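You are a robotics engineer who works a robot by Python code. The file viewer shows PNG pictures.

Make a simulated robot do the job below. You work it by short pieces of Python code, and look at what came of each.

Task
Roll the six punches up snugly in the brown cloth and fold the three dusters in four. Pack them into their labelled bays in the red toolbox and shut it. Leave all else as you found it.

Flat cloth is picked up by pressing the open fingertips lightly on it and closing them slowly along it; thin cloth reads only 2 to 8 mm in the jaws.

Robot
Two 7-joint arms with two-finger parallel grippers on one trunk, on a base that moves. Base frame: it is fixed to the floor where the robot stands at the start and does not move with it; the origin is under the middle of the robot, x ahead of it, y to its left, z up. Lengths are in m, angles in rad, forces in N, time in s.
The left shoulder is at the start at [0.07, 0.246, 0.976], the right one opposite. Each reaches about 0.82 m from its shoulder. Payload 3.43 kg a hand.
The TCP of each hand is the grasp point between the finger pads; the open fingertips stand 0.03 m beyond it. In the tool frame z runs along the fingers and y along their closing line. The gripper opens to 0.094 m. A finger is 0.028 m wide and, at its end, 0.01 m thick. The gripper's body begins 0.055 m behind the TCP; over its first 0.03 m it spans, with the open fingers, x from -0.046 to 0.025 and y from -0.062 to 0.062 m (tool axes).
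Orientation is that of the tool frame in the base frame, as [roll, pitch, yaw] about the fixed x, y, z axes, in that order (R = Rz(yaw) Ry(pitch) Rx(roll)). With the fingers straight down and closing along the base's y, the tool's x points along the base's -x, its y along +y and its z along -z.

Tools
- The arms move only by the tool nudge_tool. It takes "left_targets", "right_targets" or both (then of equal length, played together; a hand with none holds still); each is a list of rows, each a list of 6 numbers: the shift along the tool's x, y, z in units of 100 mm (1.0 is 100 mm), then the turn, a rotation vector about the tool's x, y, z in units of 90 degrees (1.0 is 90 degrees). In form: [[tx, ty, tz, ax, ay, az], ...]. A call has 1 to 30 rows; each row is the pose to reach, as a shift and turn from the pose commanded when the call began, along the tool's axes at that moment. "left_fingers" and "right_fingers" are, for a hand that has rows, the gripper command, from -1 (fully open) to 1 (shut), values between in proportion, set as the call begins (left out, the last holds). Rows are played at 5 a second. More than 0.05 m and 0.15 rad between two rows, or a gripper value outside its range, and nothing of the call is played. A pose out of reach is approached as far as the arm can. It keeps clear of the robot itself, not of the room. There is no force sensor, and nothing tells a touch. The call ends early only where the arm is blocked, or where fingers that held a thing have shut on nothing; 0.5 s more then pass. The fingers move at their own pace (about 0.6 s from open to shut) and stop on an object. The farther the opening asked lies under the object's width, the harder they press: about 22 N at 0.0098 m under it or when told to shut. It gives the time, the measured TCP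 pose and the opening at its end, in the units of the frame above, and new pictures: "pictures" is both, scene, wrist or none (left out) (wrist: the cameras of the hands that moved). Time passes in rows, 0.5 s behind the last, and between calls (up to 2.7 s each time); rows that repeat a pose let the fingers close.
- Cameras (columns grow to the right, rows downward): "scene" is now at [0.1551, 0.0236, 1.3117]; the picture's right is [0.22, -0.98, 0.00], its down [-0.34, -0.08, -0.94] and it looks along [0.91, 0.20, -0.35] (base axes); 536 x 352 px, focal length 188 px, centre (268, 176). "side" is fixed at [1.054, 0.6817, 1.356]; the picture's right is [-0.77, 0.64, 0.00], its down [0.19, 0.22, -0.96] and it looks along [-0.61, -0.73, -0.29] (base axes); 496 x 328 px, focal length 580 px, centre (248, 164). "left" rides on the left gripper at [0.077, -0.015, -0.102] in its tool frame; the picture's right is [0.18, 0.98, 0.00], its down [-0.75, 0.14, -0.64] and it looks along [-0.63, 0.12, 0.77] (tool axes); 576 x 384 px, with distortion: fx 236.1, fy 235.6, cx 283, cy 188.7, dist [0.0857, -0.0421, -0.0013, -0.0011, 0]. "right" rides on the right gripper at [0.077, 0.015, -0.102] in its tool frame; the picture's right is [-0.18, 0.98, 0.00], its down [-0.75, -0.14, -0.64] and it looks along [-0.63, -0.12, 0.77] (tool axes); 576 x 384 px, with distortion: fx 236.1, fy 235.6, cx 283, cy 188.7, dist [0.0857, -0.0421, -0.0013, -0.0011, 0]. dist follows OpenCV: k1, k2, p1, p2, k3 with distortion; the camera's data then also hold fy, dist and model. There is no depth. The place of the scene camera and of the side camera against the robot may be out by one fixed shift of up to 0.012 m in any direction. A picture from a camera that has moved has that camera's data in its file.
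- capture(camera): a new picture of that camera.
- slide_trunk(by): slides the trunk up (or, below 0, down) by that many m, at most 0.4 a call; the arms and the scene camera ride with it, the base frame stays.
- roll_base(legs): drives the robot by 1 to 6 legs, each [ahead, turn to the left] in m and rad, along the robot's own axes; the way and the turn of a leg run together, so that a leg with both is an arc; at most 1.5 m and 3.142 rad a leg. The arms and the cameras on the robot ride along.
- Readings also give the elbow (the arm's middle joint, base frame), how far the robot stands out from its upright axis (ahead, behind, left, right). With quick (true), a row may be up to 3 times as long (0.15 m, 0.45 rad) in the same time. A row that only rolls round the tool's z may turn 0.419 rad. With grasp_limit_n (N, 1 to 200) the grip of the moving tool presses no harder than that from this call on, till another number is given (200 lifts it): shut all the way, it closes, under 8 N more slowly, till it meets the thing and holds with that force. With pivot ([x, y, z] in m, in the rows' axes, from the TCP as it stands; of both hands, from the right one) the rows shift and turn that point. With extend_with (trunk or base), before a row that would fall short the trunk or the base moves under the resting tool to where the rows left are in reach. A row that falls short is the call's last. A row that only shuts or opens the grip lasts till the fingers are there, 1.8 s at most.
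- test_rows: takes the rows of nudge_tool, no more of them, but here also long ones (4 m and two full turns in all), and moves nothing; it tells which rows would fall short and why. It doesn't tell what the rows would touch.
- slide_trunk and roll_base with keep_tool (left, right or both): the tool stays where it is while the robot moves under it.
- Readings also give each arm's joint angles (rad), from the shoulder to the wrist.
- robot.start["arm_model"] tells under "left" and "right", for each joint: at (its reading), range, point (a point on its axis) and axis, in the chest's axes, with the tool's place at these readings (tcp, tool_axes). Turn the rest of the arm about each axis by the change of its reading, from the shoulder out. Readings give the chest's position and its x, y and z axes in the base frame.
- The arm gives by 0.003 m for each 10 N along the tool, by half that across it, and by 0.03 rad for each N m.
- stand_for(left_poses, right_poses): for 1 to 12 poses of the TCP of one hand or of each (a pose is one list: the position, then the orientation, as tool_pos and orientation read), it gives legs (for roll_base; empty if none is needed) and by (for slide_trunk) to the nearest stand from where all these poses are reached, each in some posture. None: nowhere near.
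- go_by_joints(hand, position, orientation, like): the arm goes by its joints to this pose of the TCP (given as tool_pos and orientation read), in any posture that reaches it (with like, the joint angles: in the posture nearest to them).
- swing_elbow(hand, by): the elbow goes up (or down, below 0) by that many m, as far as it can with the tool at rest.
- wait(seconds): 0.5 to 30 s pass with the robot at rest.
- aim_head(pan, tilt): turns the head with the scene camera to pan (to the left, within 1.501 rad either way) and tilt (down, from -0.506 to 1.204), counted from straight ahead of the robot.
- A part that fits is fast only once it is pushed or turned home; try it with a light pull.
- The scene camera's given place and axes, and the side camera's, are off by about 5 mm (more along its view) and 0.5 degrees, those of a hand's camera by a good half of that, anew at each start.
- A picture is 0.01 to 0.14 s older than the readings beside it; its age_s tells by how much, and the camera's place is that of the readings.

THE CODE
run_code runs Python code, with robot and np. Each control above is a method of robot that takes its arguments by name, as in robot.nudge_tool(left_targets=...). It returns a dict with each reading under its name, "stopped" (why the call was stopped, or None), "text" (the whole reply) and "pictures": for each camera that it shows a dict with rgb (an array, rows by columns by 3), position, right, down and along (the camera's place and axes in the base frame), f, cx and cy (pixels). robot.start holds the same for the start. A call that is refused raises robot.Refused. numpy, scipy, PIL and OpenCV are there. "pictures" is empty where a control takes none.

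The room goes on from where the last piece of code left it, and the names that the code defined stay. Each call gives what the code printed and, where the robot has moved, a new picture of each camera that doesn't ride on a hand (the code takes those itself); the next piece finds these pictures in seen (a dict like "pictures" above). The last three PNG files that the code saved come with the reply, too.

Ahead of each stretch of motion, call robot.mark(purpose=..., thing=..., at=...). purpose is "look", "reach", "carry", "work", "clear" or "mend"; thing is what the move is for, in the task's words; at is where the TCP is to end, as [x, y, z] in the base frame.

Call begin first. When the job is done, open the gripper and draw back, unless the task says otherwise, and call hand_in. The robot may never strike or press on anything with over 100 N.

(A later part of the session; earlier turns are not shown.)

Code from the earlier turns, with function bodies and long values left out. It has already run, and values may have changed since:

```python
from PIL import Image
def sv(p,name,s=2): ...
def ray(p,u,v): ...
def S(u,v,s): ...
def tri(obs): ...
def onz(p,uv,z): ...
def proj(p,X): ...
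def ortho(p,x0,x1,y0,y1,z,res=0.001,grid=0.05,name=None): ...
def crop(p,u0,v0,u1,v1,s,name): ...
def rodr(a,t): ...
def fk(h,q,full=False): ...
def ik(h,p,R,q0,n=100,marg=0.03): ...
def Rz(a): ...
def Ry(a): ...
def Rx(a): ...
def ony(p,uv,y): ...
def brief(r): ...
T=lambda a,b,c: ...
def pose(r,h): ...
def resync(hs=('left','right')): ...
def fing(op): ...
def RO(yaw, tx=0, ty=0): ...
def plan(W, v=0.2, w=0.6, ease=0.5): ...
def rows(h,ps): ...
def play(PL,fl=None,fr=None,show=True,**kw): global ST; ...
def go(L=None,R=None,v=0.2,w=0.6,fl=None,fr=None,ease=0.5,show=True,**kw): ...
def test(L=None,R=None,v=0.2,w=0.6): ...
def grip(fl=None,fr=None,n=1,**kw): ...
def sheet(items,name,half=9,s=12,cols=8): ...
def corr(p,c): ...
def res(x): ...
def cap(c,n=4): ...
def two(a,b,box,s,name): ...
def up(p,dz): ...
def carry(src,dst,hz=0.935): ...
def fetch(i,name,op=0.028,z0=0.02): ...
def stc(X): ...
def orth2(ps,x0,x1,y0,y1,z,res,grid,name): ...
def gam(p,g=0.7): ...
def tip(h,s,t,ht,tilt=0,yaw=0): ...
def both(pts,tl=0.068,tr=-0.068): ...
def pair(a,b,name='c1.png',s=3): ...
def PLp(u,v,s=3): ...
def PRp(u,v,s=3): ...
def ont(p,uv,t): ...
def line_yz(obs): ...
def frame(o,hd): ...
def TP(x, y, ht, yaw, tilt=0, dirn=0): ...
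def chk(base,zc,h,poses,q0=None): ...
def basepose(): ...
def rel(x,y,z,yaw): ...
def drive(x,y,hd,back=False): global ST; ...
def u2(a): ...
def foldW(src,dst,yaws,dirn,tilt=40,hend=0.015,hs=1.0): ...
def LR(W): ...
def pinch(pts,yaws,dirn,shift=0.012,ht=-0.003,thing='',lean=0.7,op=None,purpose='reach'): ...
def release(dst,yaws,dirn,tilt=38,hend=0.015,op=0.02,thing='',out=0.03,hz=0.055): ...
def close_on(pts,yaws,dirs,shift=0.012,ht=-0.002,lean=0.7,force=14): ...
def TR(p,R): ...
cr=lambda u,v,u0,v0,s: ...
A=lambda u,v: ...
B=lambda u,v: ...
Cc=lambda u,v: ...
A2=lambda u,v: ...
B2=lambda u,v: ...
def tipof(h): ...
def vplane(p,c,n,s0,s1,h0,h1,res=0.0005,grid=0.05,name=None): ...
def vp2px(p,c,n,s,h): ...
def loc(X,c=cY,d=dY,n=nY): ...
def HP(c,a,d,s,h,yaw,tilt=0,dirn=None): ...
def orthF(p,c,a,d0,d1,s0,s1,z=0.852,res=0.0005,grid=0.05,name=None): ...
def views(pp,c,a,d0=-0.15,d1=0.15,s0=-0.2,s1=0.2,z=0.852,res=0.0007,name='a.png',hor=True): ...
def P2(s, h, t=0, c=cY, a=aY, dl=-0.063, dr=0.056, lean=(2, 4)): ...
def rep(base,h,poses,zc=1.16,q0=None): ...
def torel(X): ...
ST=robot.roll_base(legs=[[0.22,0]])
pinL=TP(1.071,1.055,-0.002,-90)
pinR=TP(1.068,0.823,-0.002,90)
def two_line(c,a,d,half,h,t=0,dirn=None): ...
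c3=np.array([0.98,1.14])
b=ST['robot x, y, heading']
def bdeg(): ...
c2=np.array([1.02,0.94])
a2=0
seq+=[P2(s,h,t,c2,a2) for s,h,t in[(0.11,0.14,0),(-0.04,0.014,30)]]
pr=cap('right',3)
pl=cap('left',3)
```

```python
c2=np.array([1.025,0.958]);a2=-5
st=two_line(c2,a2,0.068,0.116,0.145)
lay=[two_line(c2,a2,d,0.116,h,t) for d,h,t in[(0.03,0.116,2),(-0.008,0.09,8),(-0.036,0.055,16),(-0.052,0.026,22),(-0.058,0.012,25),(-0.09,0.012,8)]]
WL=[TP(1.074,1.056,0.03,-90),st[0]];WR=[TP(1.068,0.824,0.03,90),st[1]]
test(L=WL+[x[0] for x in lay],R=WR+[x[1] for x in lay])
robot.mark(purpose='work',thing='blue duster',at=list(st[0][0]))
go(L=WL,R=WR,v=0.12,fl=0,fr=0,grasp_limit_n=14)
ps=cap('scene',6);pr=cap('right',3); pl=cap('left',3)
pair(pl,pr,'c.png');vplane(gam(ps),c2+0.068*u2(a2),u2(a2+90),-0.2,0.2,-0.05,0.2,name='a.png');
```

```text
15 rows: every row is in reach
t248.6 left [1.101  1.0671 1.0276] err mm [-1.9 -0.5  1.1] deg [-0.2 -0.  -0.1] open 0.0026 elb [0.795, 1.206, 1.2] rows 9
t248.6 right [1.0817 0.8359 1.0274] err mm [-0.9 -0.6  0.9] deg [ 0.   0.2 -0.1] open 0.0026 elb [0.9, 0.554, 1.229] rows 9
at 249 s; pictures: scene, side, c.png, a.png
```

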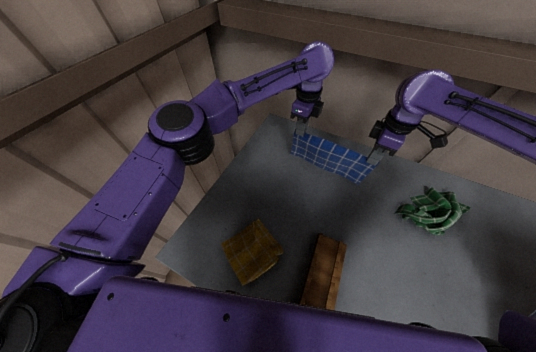

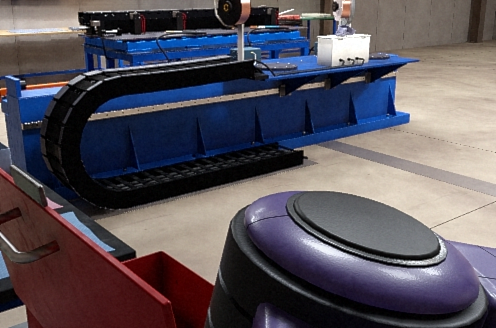

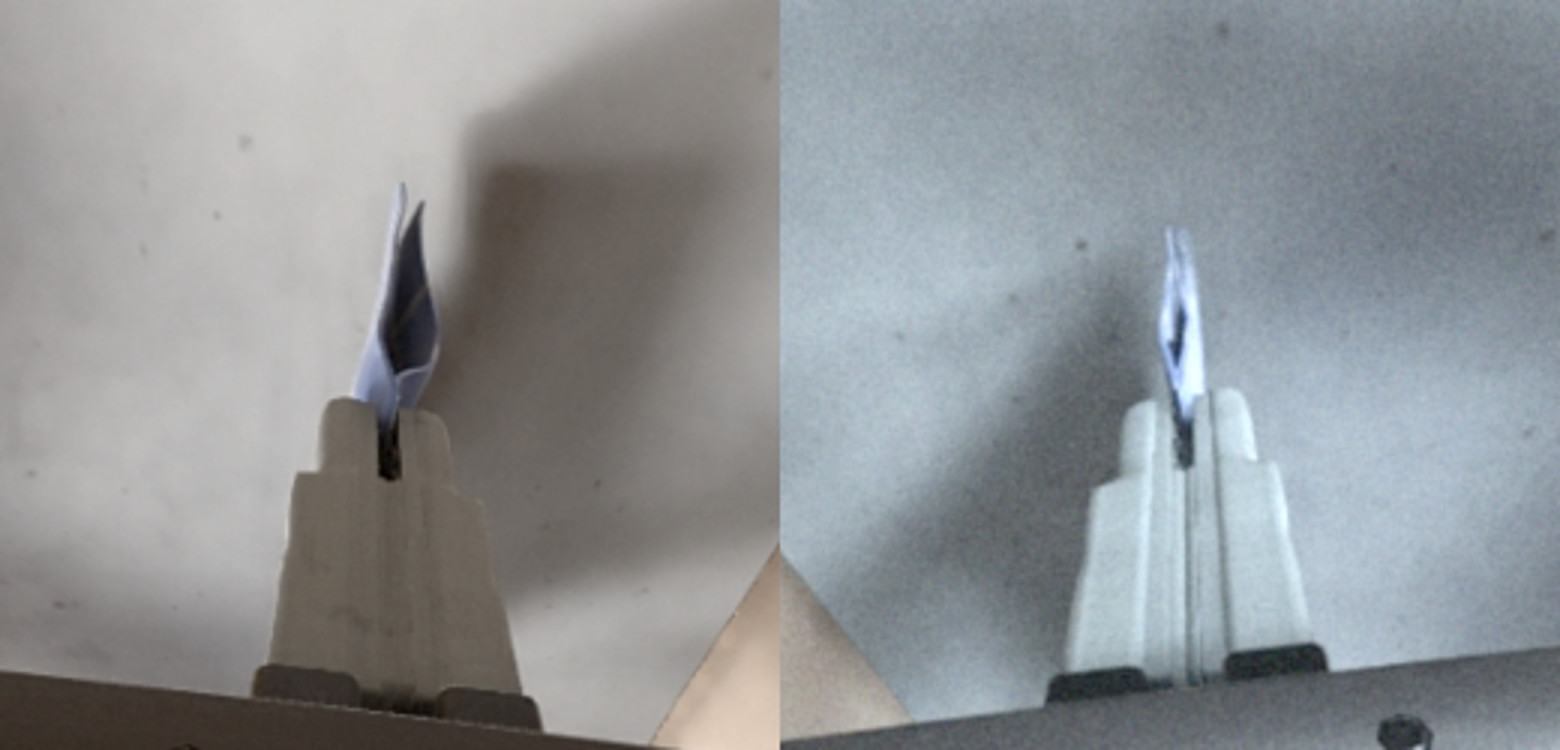

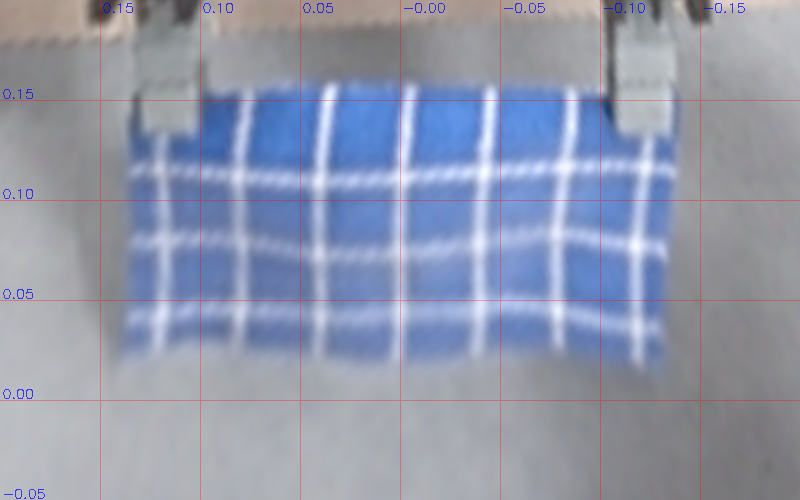

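```python
lay=[two_line(c2,a2,d,0.116,h,t) for d,h,t in[(0.04,0.118,2),(0.0,0.092,8),(-0.034,0.055,16),(-0.052,0.026,22),(-0.058,0.012,25)]]
robot.mark(purpose='work',thing='blue duster',at=list(lay[-1][0][0]))
go(L=[x[0] for x in lay],R=[x[1] for x in lay],v=0.12)
pr=cap('right',3); pl=cap('left',3)
views([pl,pr],c2,a2,-0.12,0.12,-0.18,0.18,res=0.0005)
pair(pl,pr,'c.png')
```

```text
t252.1 left [0.9627 1.0791 0.8917] err mm [-2.  -0.6  1. ] deg [-0.  -0.  -0.1] open 0.0026 elb [0.721, 1.369, 1.146] rows 11
t252.1 right [0.9429 0.8487 0.8914] err mm [-1.6  0.1  0.7] deg [ 0.   0.1 -0.2] open 0.0026 elb [0.903, 0.545, 1.185] rows 11
at 252 s; pictures: scene, side, a.png, c.png
```

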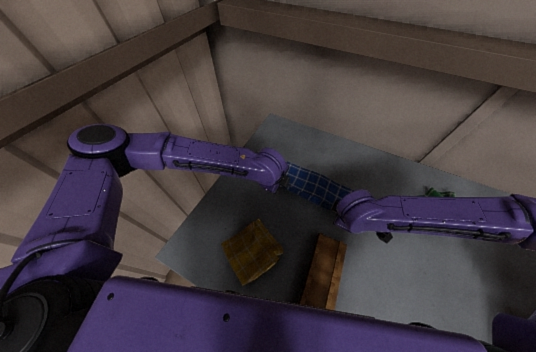

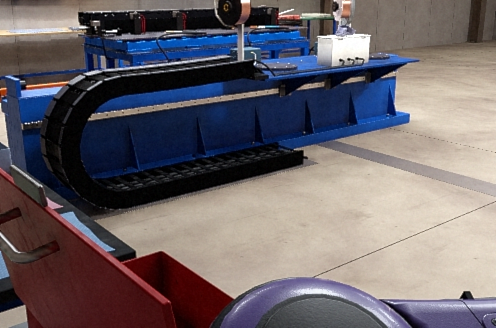

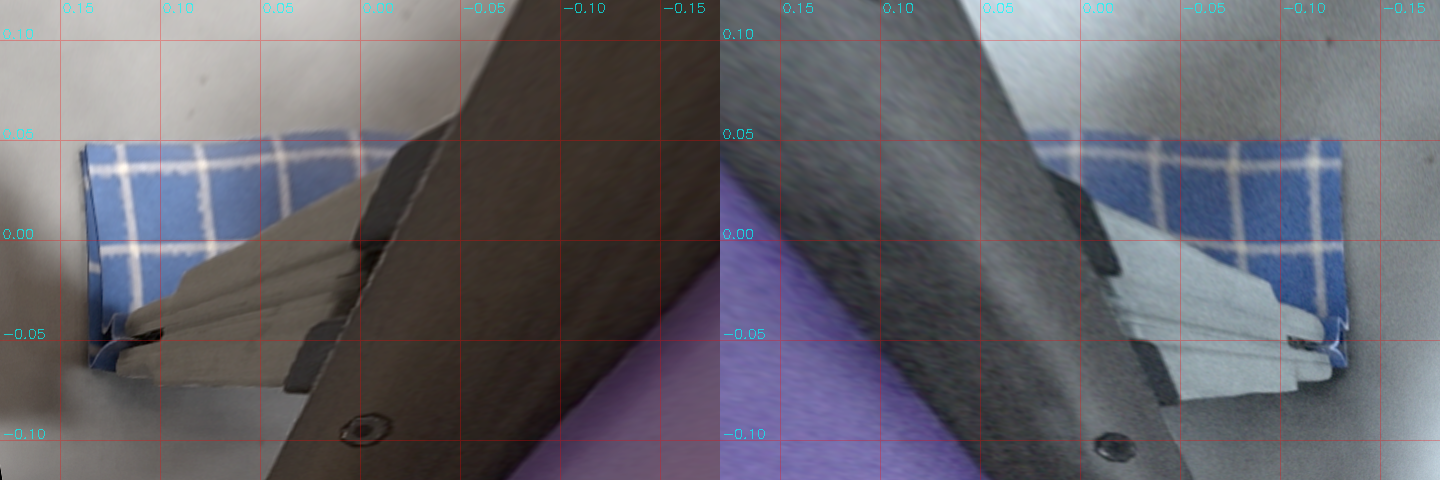

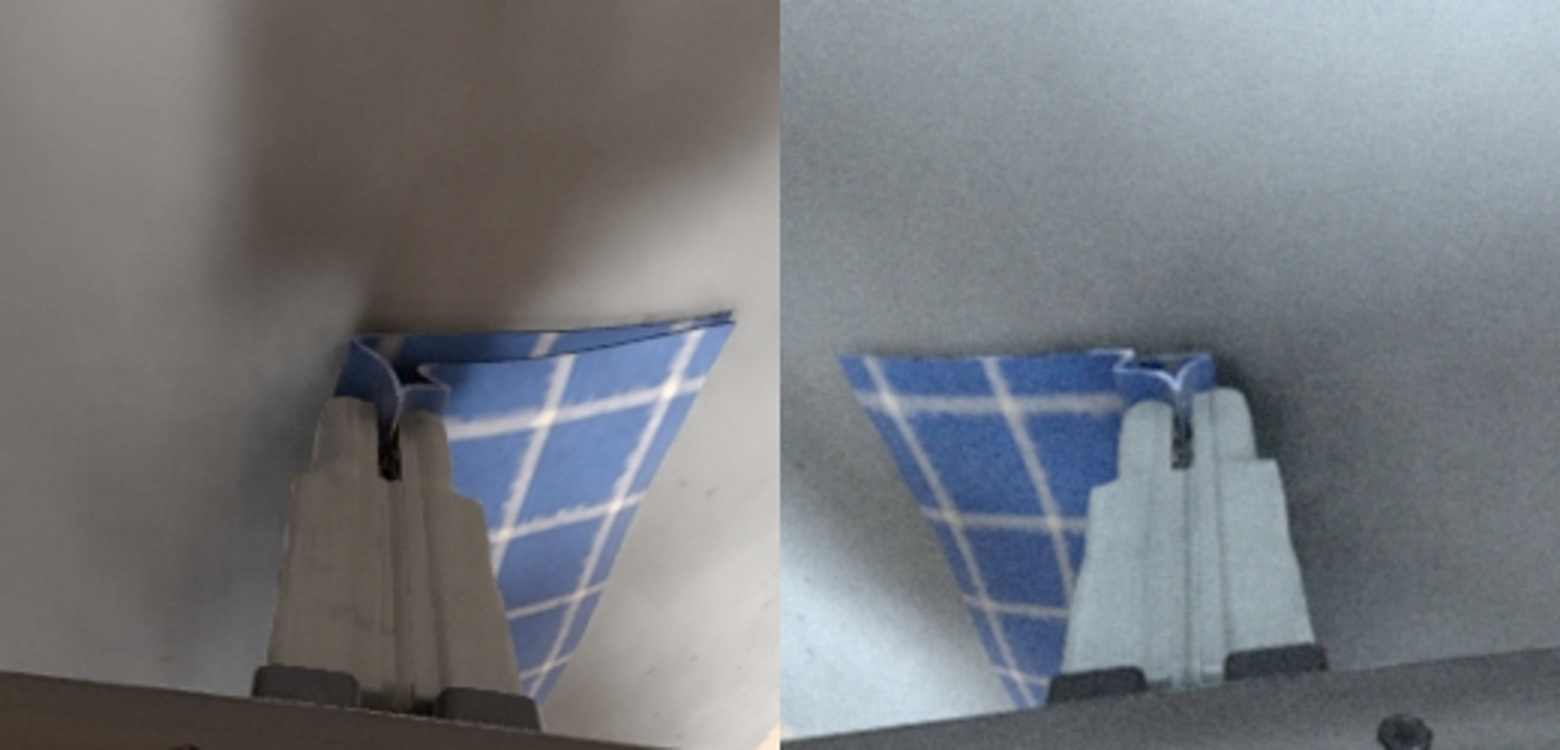

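```python
rl=[two_line(c2,a2,d,0.116,h,t) for d,h,t in[(-0.067,0.011,20),(-0.082,0.008,11),(-0.096,0.010,4),(-0.095,0.045,0)]]
midL=HP(c2,a2,-0.08,0.07,0.07,a2-48);midR=HP(c2,a2,0.035,-0.085,0.07,a2+132)
WL=[x[0] for x in rl]+[midL];WR=[x[1] for x in rl]+[midR]
test(L=WL+[HP(c2,a2,-0.064,0,0.035,a2)],R=WR+[HP(c2,a2,0.056,0,0.035,a2+180,5,a2)])
robot.mark(purpose='clear',thing='blue duster',at=list(midL[0]))
go(L=WL,R=WR,v=[0.05,0.05,0.06,0.1,0.16],fl=0.014,fr=0.014)
ps=cap('scene',6);pr=cap('right',3); pl=cap('left',3)
views([pl,ps,pr],c2,a2,-0.13,0.13,-0.18,0.18,res=0.0006)
Image.fromarray(np.hstack([gam(pl)['rgb'],gam(pr)['rgb']])).save('c.png')
```

```text
20 rows: every row is in reach
t255.4 left [0.9492 1.0344 0.9525] err mm [-2.2 -0.3  1. ] deg [ 0.1 -0.1  0.1] open 0.0134 elb [0.761, 1.302, 1.221] rows 14
t255.4 right [1.0509 0.8703 0.9523] err mm [-1.6  0.   0.8] deg [ 0.1  0.2 -0.2] open 0.0134 elb [0.915, 0.568, 1.193] rows 14
at 255 s; pictures: scene, side, a.png, c.png
```

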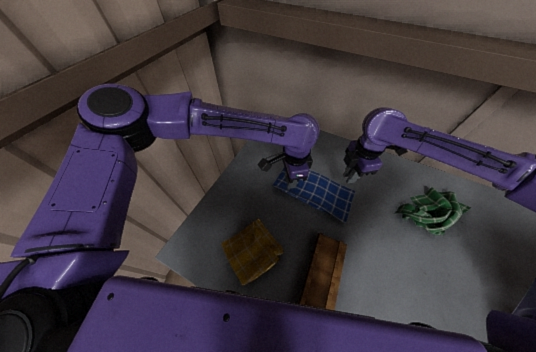

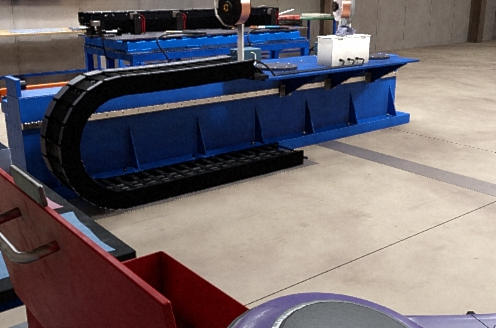

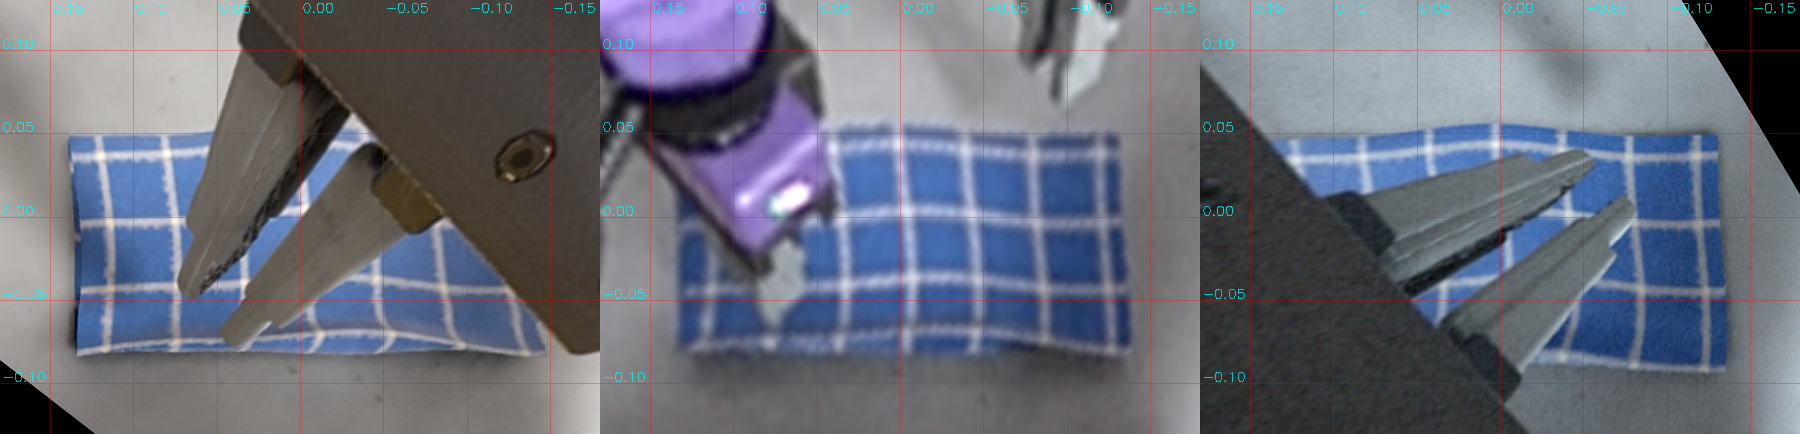

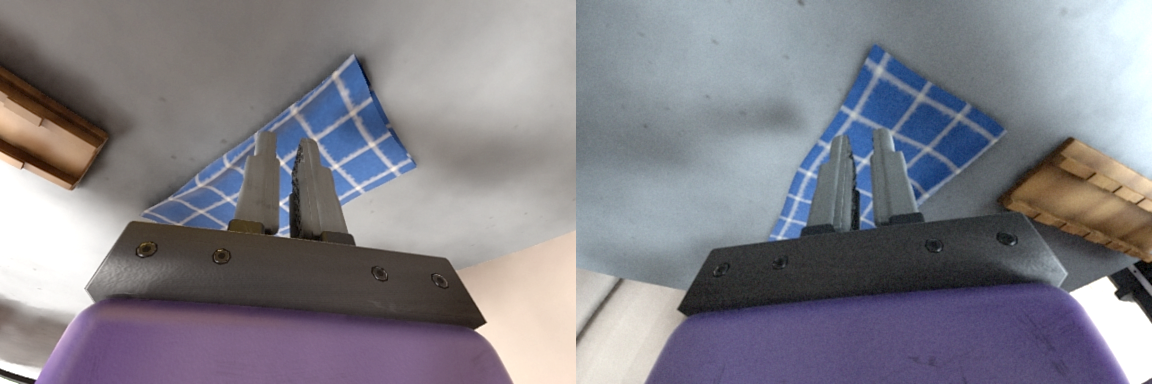

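```python
s0=0.002
preL=HP(c2,a2,-0.073,s0,0.035,a2,2,a2+180);preR=HP(c2,a2,0.047,s0,0.035,a2+180,7,a2)
test(L=[preL],R=[preR])
robot.mark(purpose='reach',thing='blue duster',at=list(HP(c2,a2,-0.073,s0,0,a2)[0]))
go(L=[preL],R=[preR],fl=0.05,fr=0.05)
pr=cap('right',6); pl=cap('left',3)
views([pl,pr],c2,a2,-0.11,0.09,-0.12,0.12,res=0.0003)
pair(pl,pr,'c.png')
```

```text
10 rows: every row is in reach
t257.8 left [0.9502 0.9662 0.9179] err mm [-1.2 -0.2  1.4] deg [-0. -0. -0.] open 0.0496 elb [0.784, 1.234, 1.234] rows 10
t257.8 right [1.0737 0.9557 0.9175] err mm [-1.9  0.1  1.2] deg [-0.2 -0.1  0.1] open 0.0496 elb [0.945, 0.658, 1.154] rows 10
at 258 s; pictures: scene, side, a.png, c.png
```

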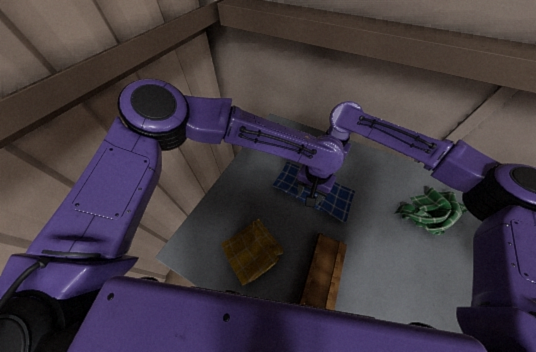

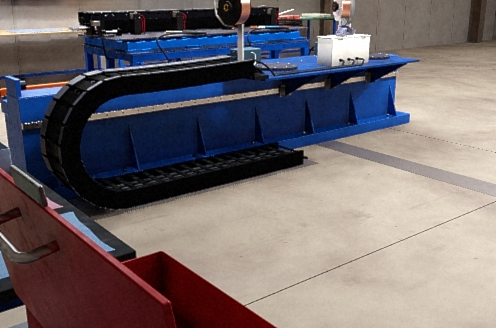

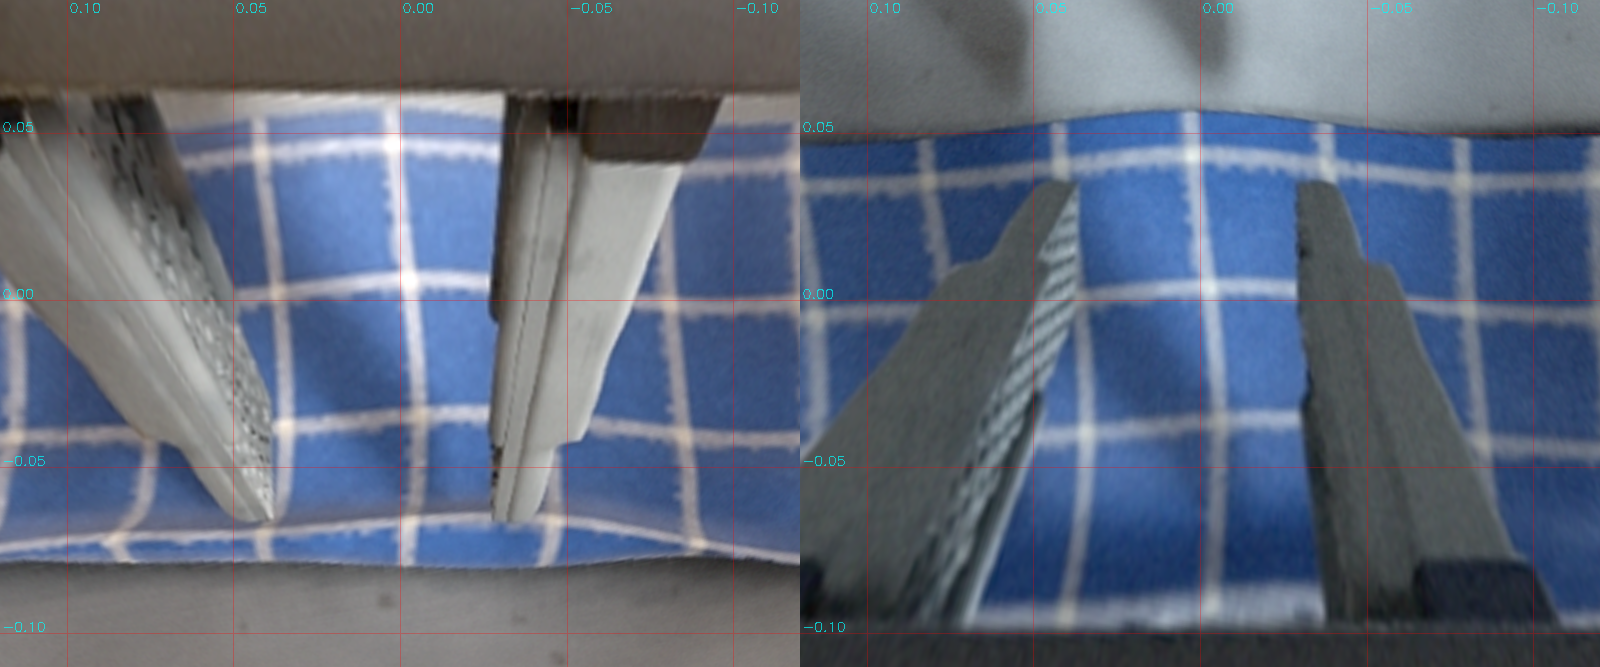

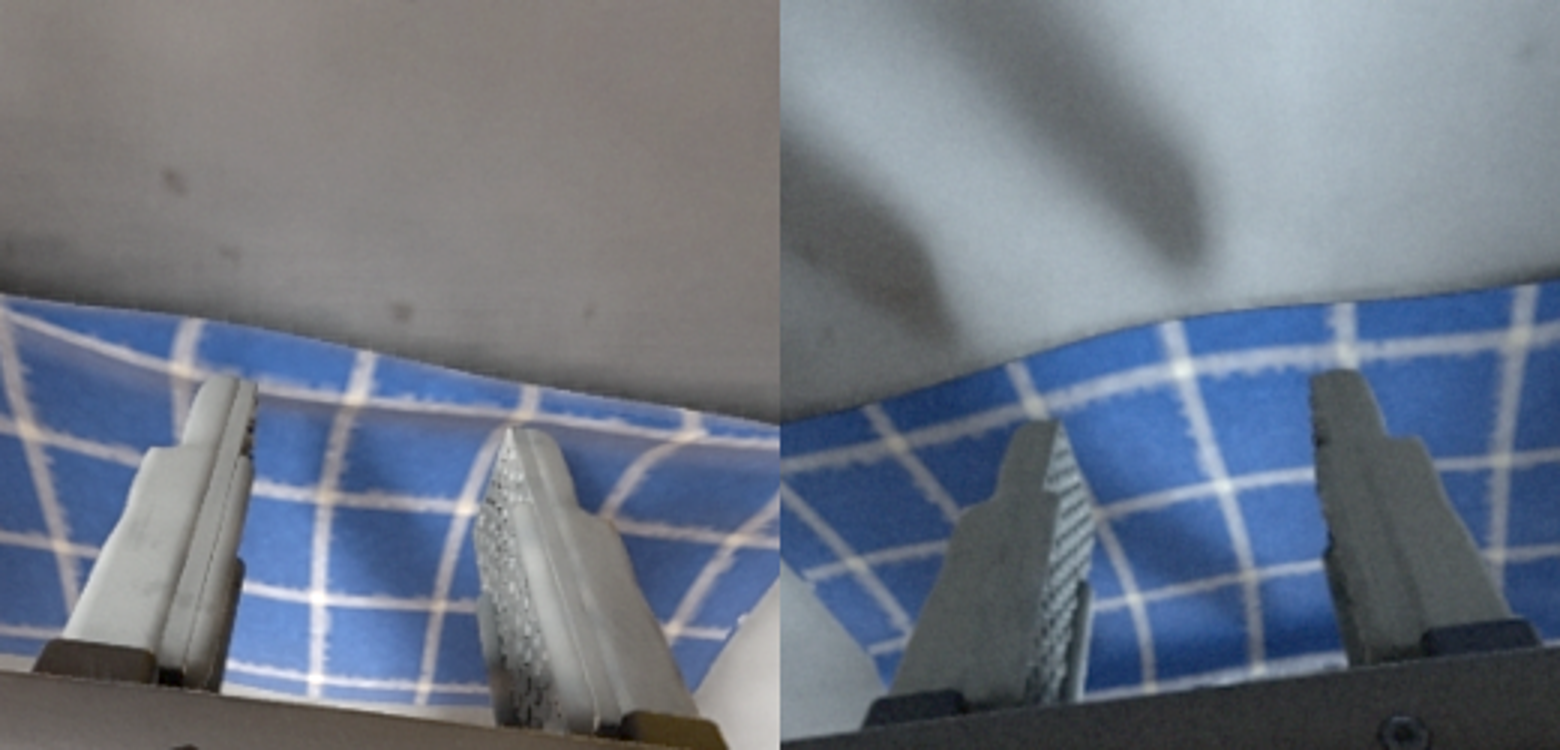

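```python
robot.mark(purpose='reach',thing='blue duster',at=list(HP(c2,a2,0.042,s0,0,a2)[0]))
WR=[HP(c2,a2,0.054,s0,0.012,a2+180,3,a2),HP(c2,a2,0.054,s0,-0.0002,a2+180,1,a2),HP(c2,a2,0.042,s0,-0.0002,a2+180,1,a2)]
WL=[HP(c2,a2,-0.076,s0,0.031,a2,2,a2+180),HP(c2,a2,-0.078,s0,0.028,a2,2,a2+180),HP(c2,a2,-0.080,s0,0.025,a2,2,a2+180)]
test(L=WL,R=WR)
go(L=WL,R=WR,v=[0.08,0.03,0.025],ease=0.3)
pr=cap('right',6); pl=cap('left',3)
views([pl,pr],c2,a2,-0.11,0.09,-0.12,0.12,res=0.0003)
pair(pl,pr,'c.png')
```

```text
3 rows: every row is in reach
t259.6 left [0.9435 0.9664 0.9073] err mm [-0.9 -0.7  0.8] deg [-0.  -0.  -0.1] open 0.0496 elb [0.784, 1.234, 1.232] rows 8
t259.6 right [1.0665 0.9562 0.8828] err mm [-1.  -0.1  1.5] deg [-0.   0.1  0.1] open 0.0496 elb [0.944, 0.652, 1.14] rows 8
at 260 s; pictures: scene, side, a.png, c.png
```

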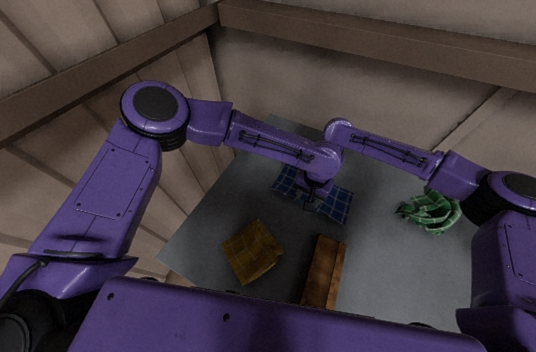

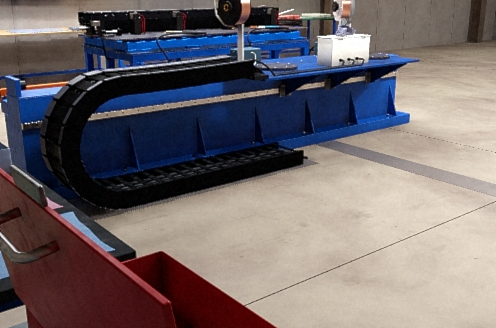

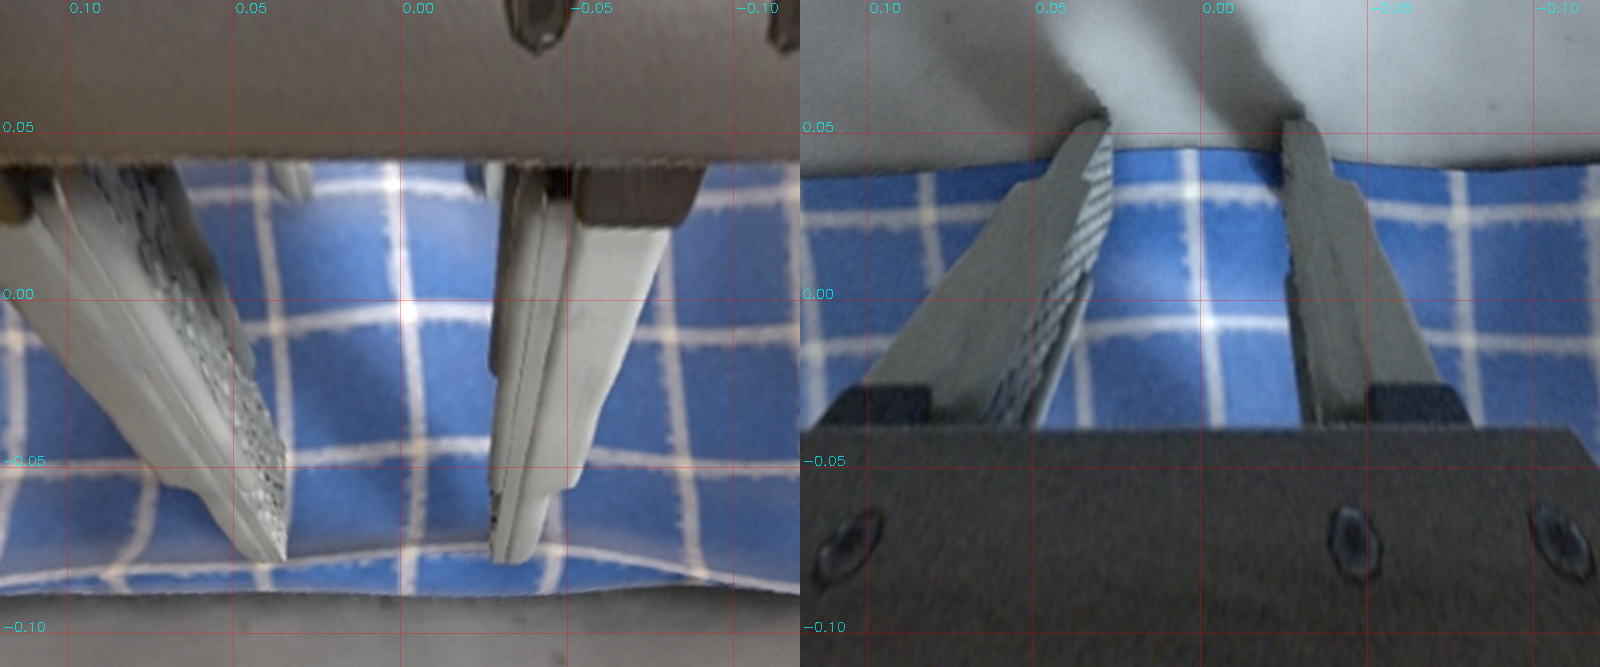

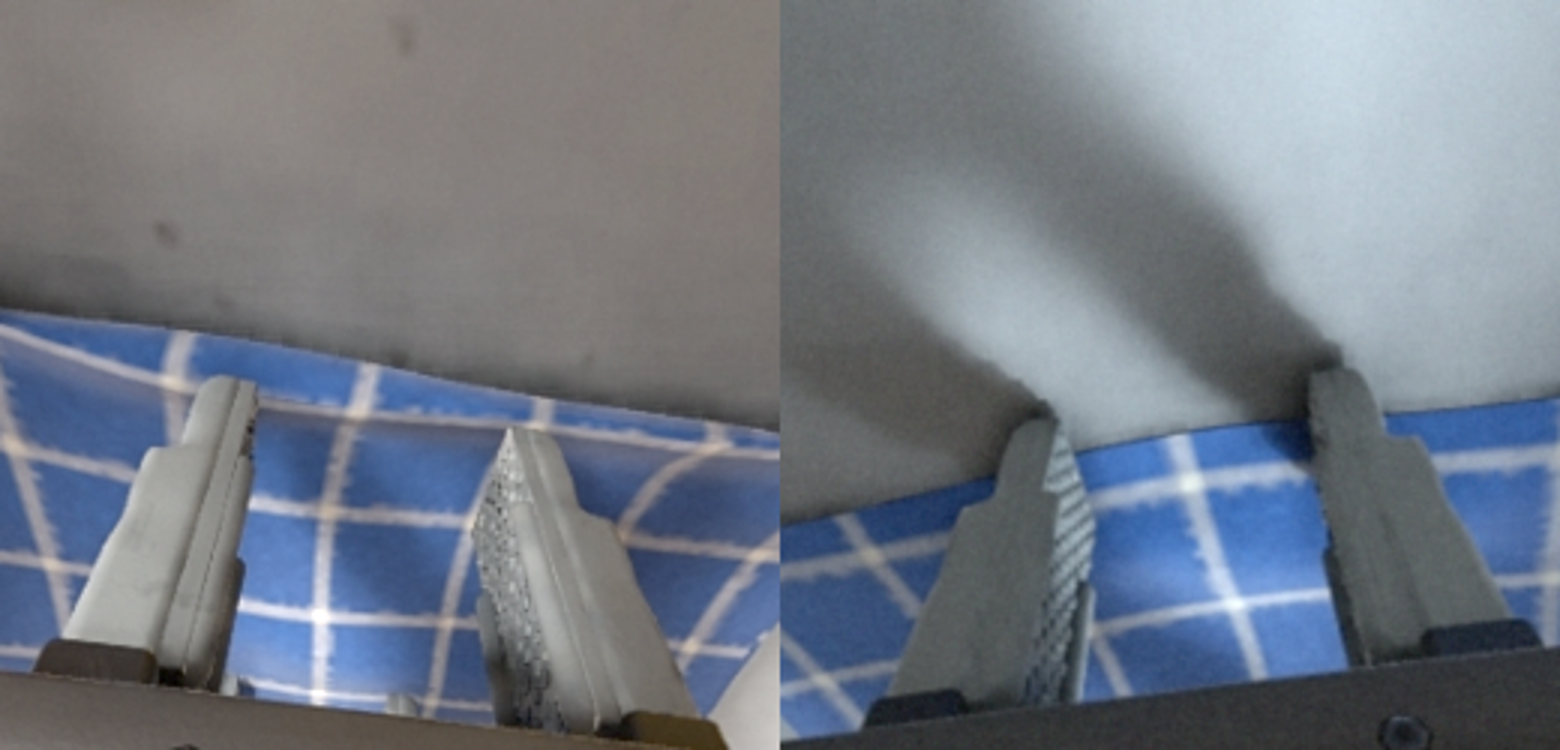

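```python
DL,DR=-0.083,0.029
gL=HP(c2,a2,DL,s0,-0.0008,a2,4,a2+180);gR=HP(c2,a2,DR,s0,-0.0006,a2+180,2,a2)
WR=[HP(c2,a2,0.041,s0,0.008,a2+180,2,a2),HP(c2,a2,DR+0.001,s0,0.008,a2+180,2,a2),gR]
WL=[HP(c2,a2,DL,s0,0.02,a2,4,a2+180),HP(c2,a2,DL,s0,0.012,a2,4,a2+180),gL]
test(L=WL,R=WR,v=0.03)
go(L=WL,R=WR,v=0.04,ease=0.3)
robot.mark(purpose='work',thing='blue duster',at=list(gL[0]))
grip(0,0,n=1,grasp_limit_n=7.9)
pr=cap('right',3); pl=cap('left',3)
pair(pl,pr,'c.png')
```

```text
9 rows: every row is in reach
t261.4 left [0.9393 0.9672 0.8822] err mm [-1.1 -0.2  1.6] deg [-0.1 -0.  -0.1] open 0.0496 elb [0.786, 1.234, 1.222] rows 6
t261.4 right [1.0539 0.9568 0.883 ] err mm [-1.2 -0.6  2.1] deg [ 0.2 -0.2  0.1] open 0.0496 elb [0.943, 0.649, 1.142] rows 6
t264.9 left [0.9386 0.9668 0.8823] err mm [-1.8 -0.6  1.7] deg [ 0.1 -0.2  0.2] open 0.0128 elb [0.786, 1.233, 1.224] rows 1
t264.9 right [1.0528 0.9575 0.883 ] err mm [-2.3  0.1  2.1] deg [ 0.2 -0.1  0.2] open 0.0118 elb [0.943, 0.649, 1.143] rows 1
at 265 s; pictures: scene, side, c.png
```

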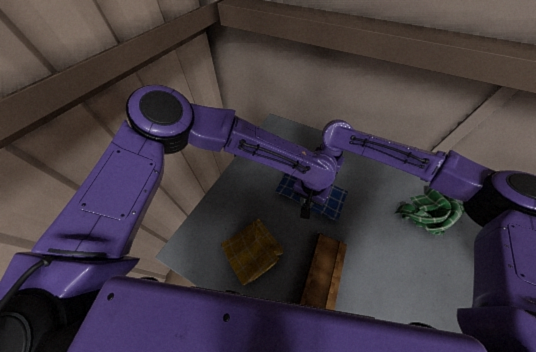

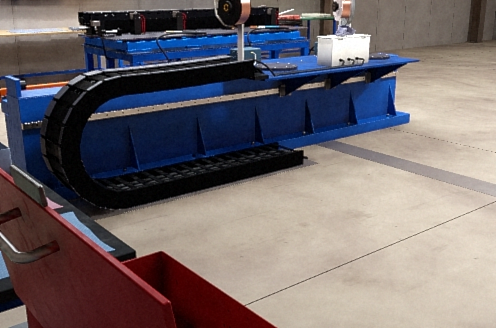

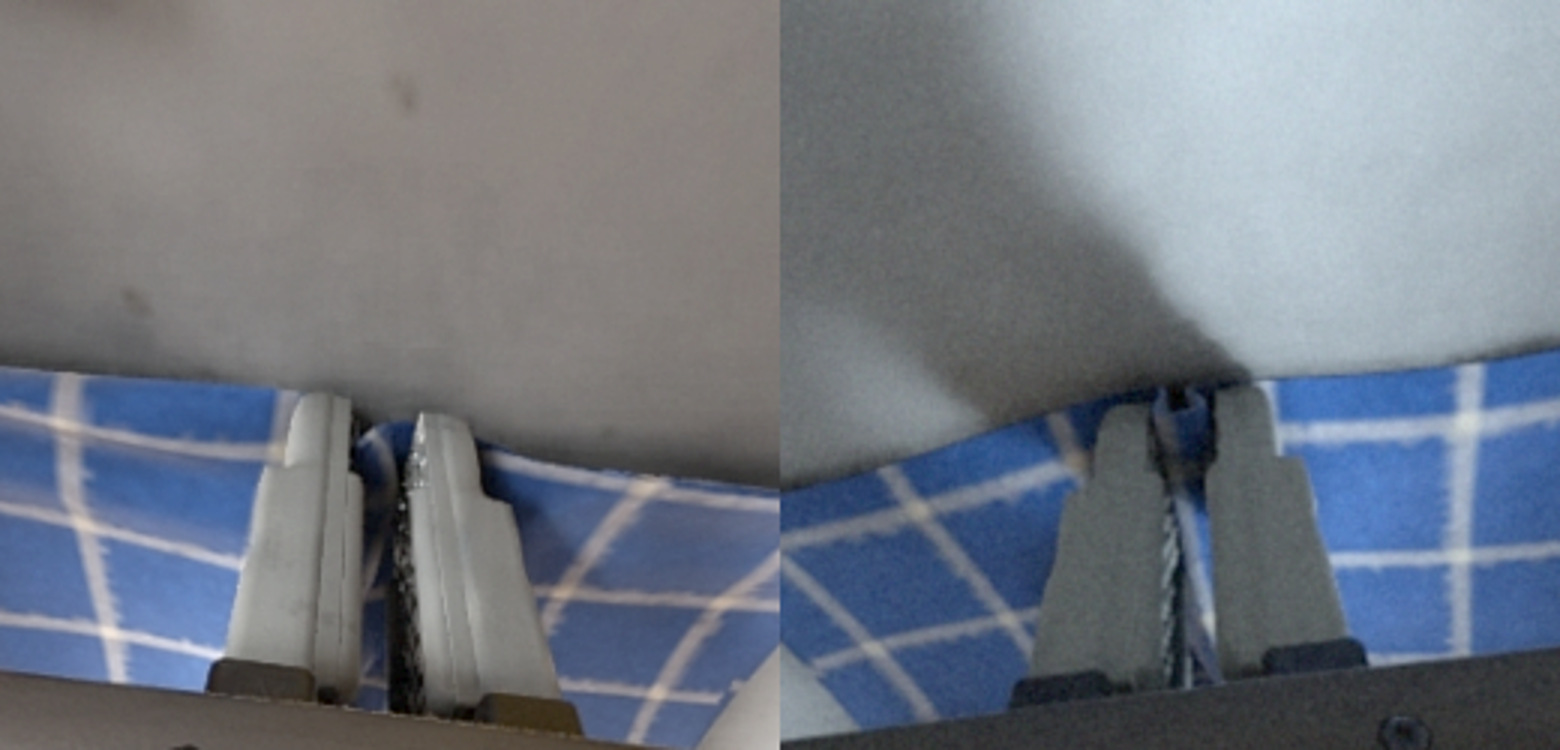

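```python
play({'left':[HP(c2,a2,DL,s0,0.0008,a2,4,a2+180)]*3,'right':[HP(c2,a2,DR,s0,0.0012,a2+180,2,a2)]*3},fl=0,fr=0,grasp_limit_n=11)
pr=cap('right',3); pl=cap('left',3)
pair(pl,pr,'b.png')
def PB(s,h,t=0,a=a2,c=c2):return P2(s,h,t,c,a,DL,DR,(4,3))
x=PB(0.025,0.05)
robot.mark(purpose='work',thing='blue duster',at=list(x[0][0]))
go(L=[x[0]],R=[x[1]],v=0.1)
pr=cap('right',3); pl=cap('left',3)
pair(pl,pr,'c.png')
```

```text
t265.5 left [0.9395 0.9671 0.8832] err mm [-0.9 -0.3  1. ] deg [ 0.2 -0.2  0.2] open 0.0122 elb [0.786, 1.233, 1.224] rows 3
t265.5 right [1.0537 0.9576 0.8838] err mm [-1.4  0.2  1.1] deg [ 0.2 -0.1  0.2] open 0.0115 elb [0.943, 0.649, 1.143] rows 3
t267.2 left [0.9412 0.9904 0.9325] err mm [-1.2  0.1  1.1] deg [-0.2  0.1  0.2] open 0.0118 elb [0.771, 1.259, 1.251] rows 6
t267.2 right [1.0558 0.9799 0.9329] err mm [-1.8 -0.3  1.4] deg [0.1 0.1 0.2] open 0.0115 elb [0.947, 0.667, 1.161] rows 6
at 267 s; pictures: scene, side, b.png, c.png
```

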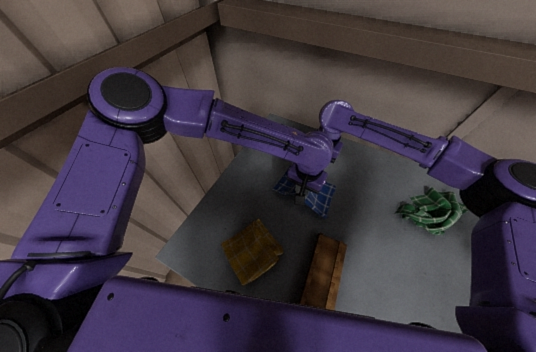

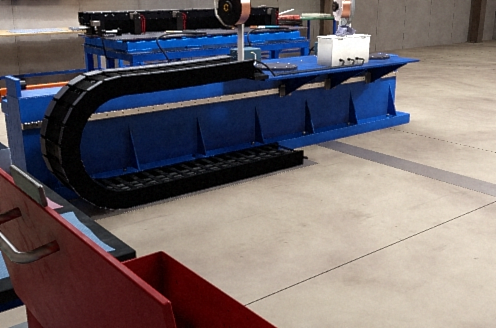

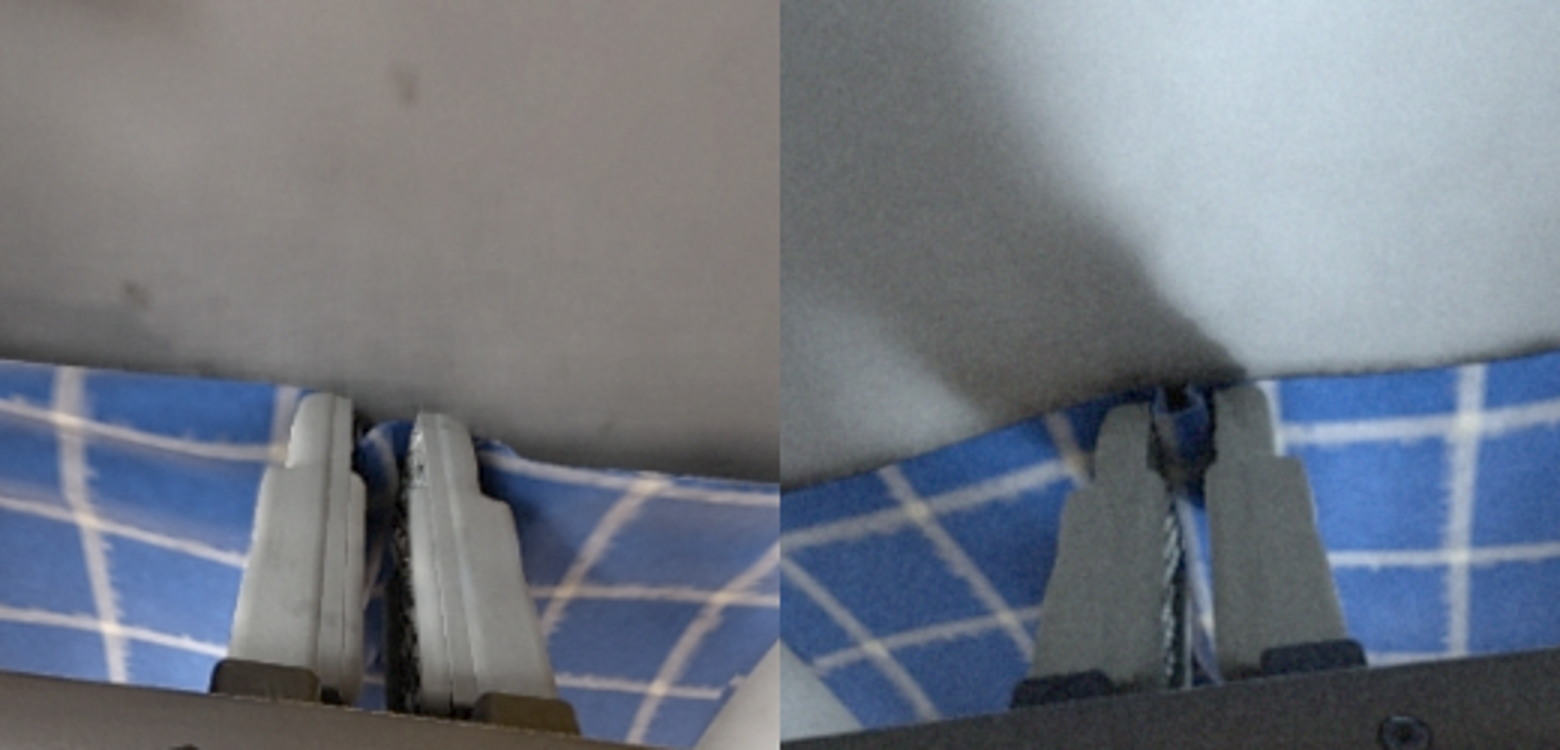

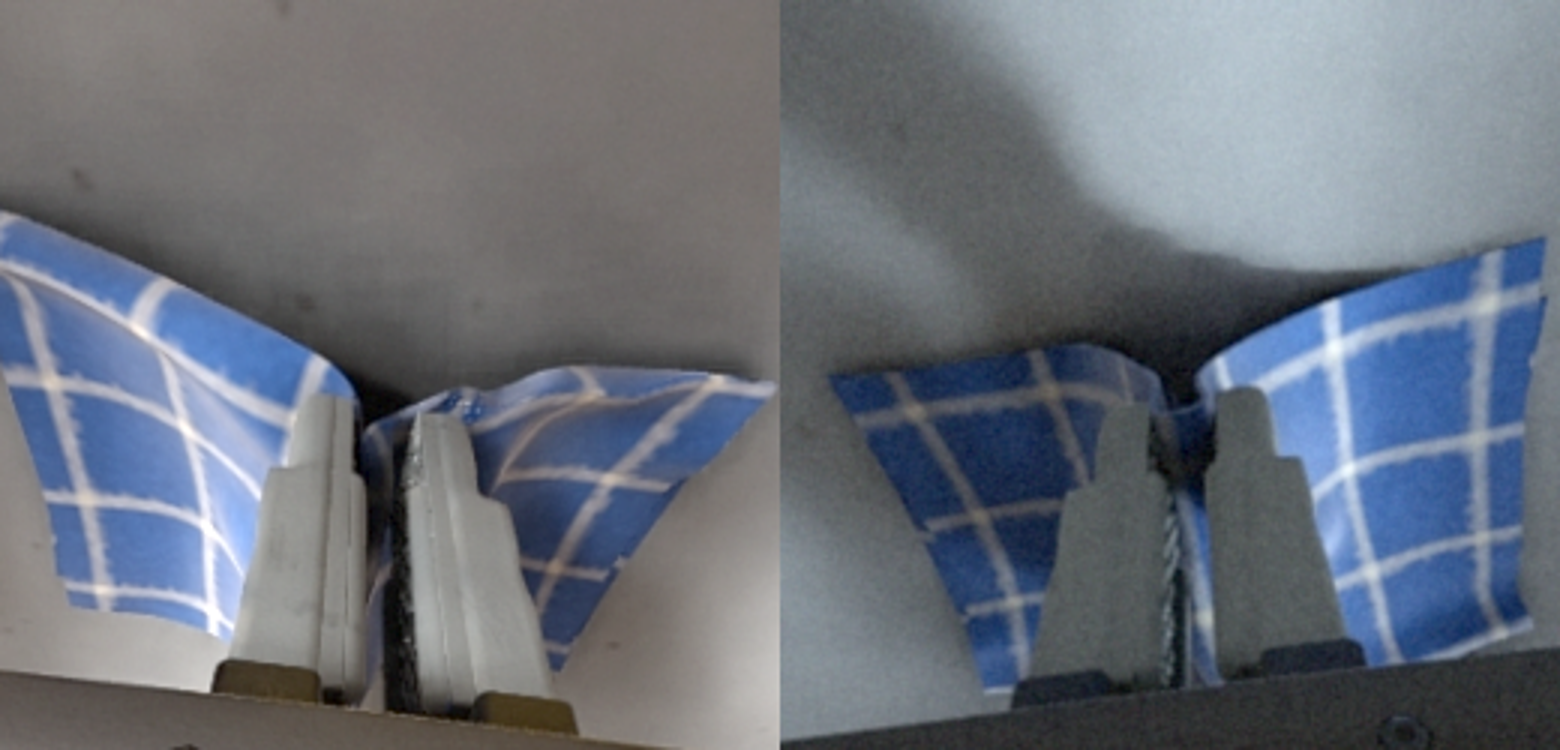

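```python
a3=-22;c3=np.array([1.005,0.985])
def PC(s,h,t=0):return P2(s,h,t,c3,a3,-0.056,0.056,(4,3))
top=PC(0.08,0.135)
lay=[PC(*x) for x in [(0.034,0.114,2),(-0.002,0.092,8),(-0.036,0.058,16),(-0.056,0.028,23),(-0.063,0.015,26)]]
rl=[PC(*x) for x in [(-0.072,0.015,22),(-0.087,0.012,13),(-0.10,0.016,5)]]
allp=[top]+lay+rl
test(L=[x[0] for x in allp],R=[x[1] for x in allp],v=0.12)
```

```text
21 rows: every row is in reach
at 267 s; pictures: scene, side
```

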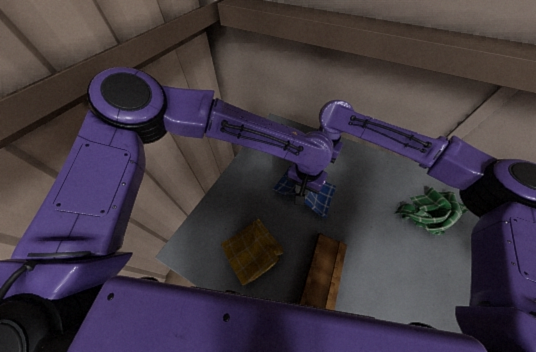

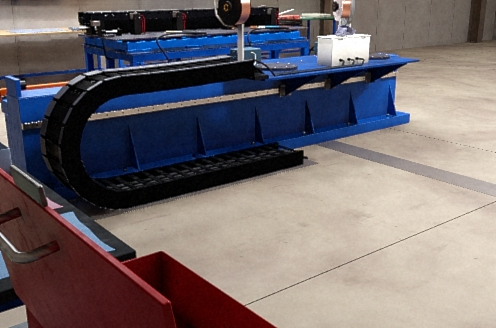

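```python
robot.mark(purpose='work',thing='blue duster',at=list(top[0][0]))
go(L=[top[0]],R=[top[1]],v=0.12)
ps=cap('scene',6);pr=cap('right',3); pl=cap('left',3)
pair(pl,pr,'c.png');crop(gam(ps),240,110,360,230,7,'a.png')
```

```text
t269.2 left [0.9794 1.0802 1.0178] err mm [-1.7 -0.7  1.4] deg [-0.1 -0.2  0. ] open 0.0096 elb [0.735, 1.322, 1.265] rows 8
t269.2 right [1.087  1.037  1.0174] err mm [-1.3 -0.6  0.9] deg [ 0.1  0.1 -0.1] open 0.0115 elb [0.943, 0.734, 1.209] rows 8
at 270 s; pictures: scene, side, c.png, a.png
```

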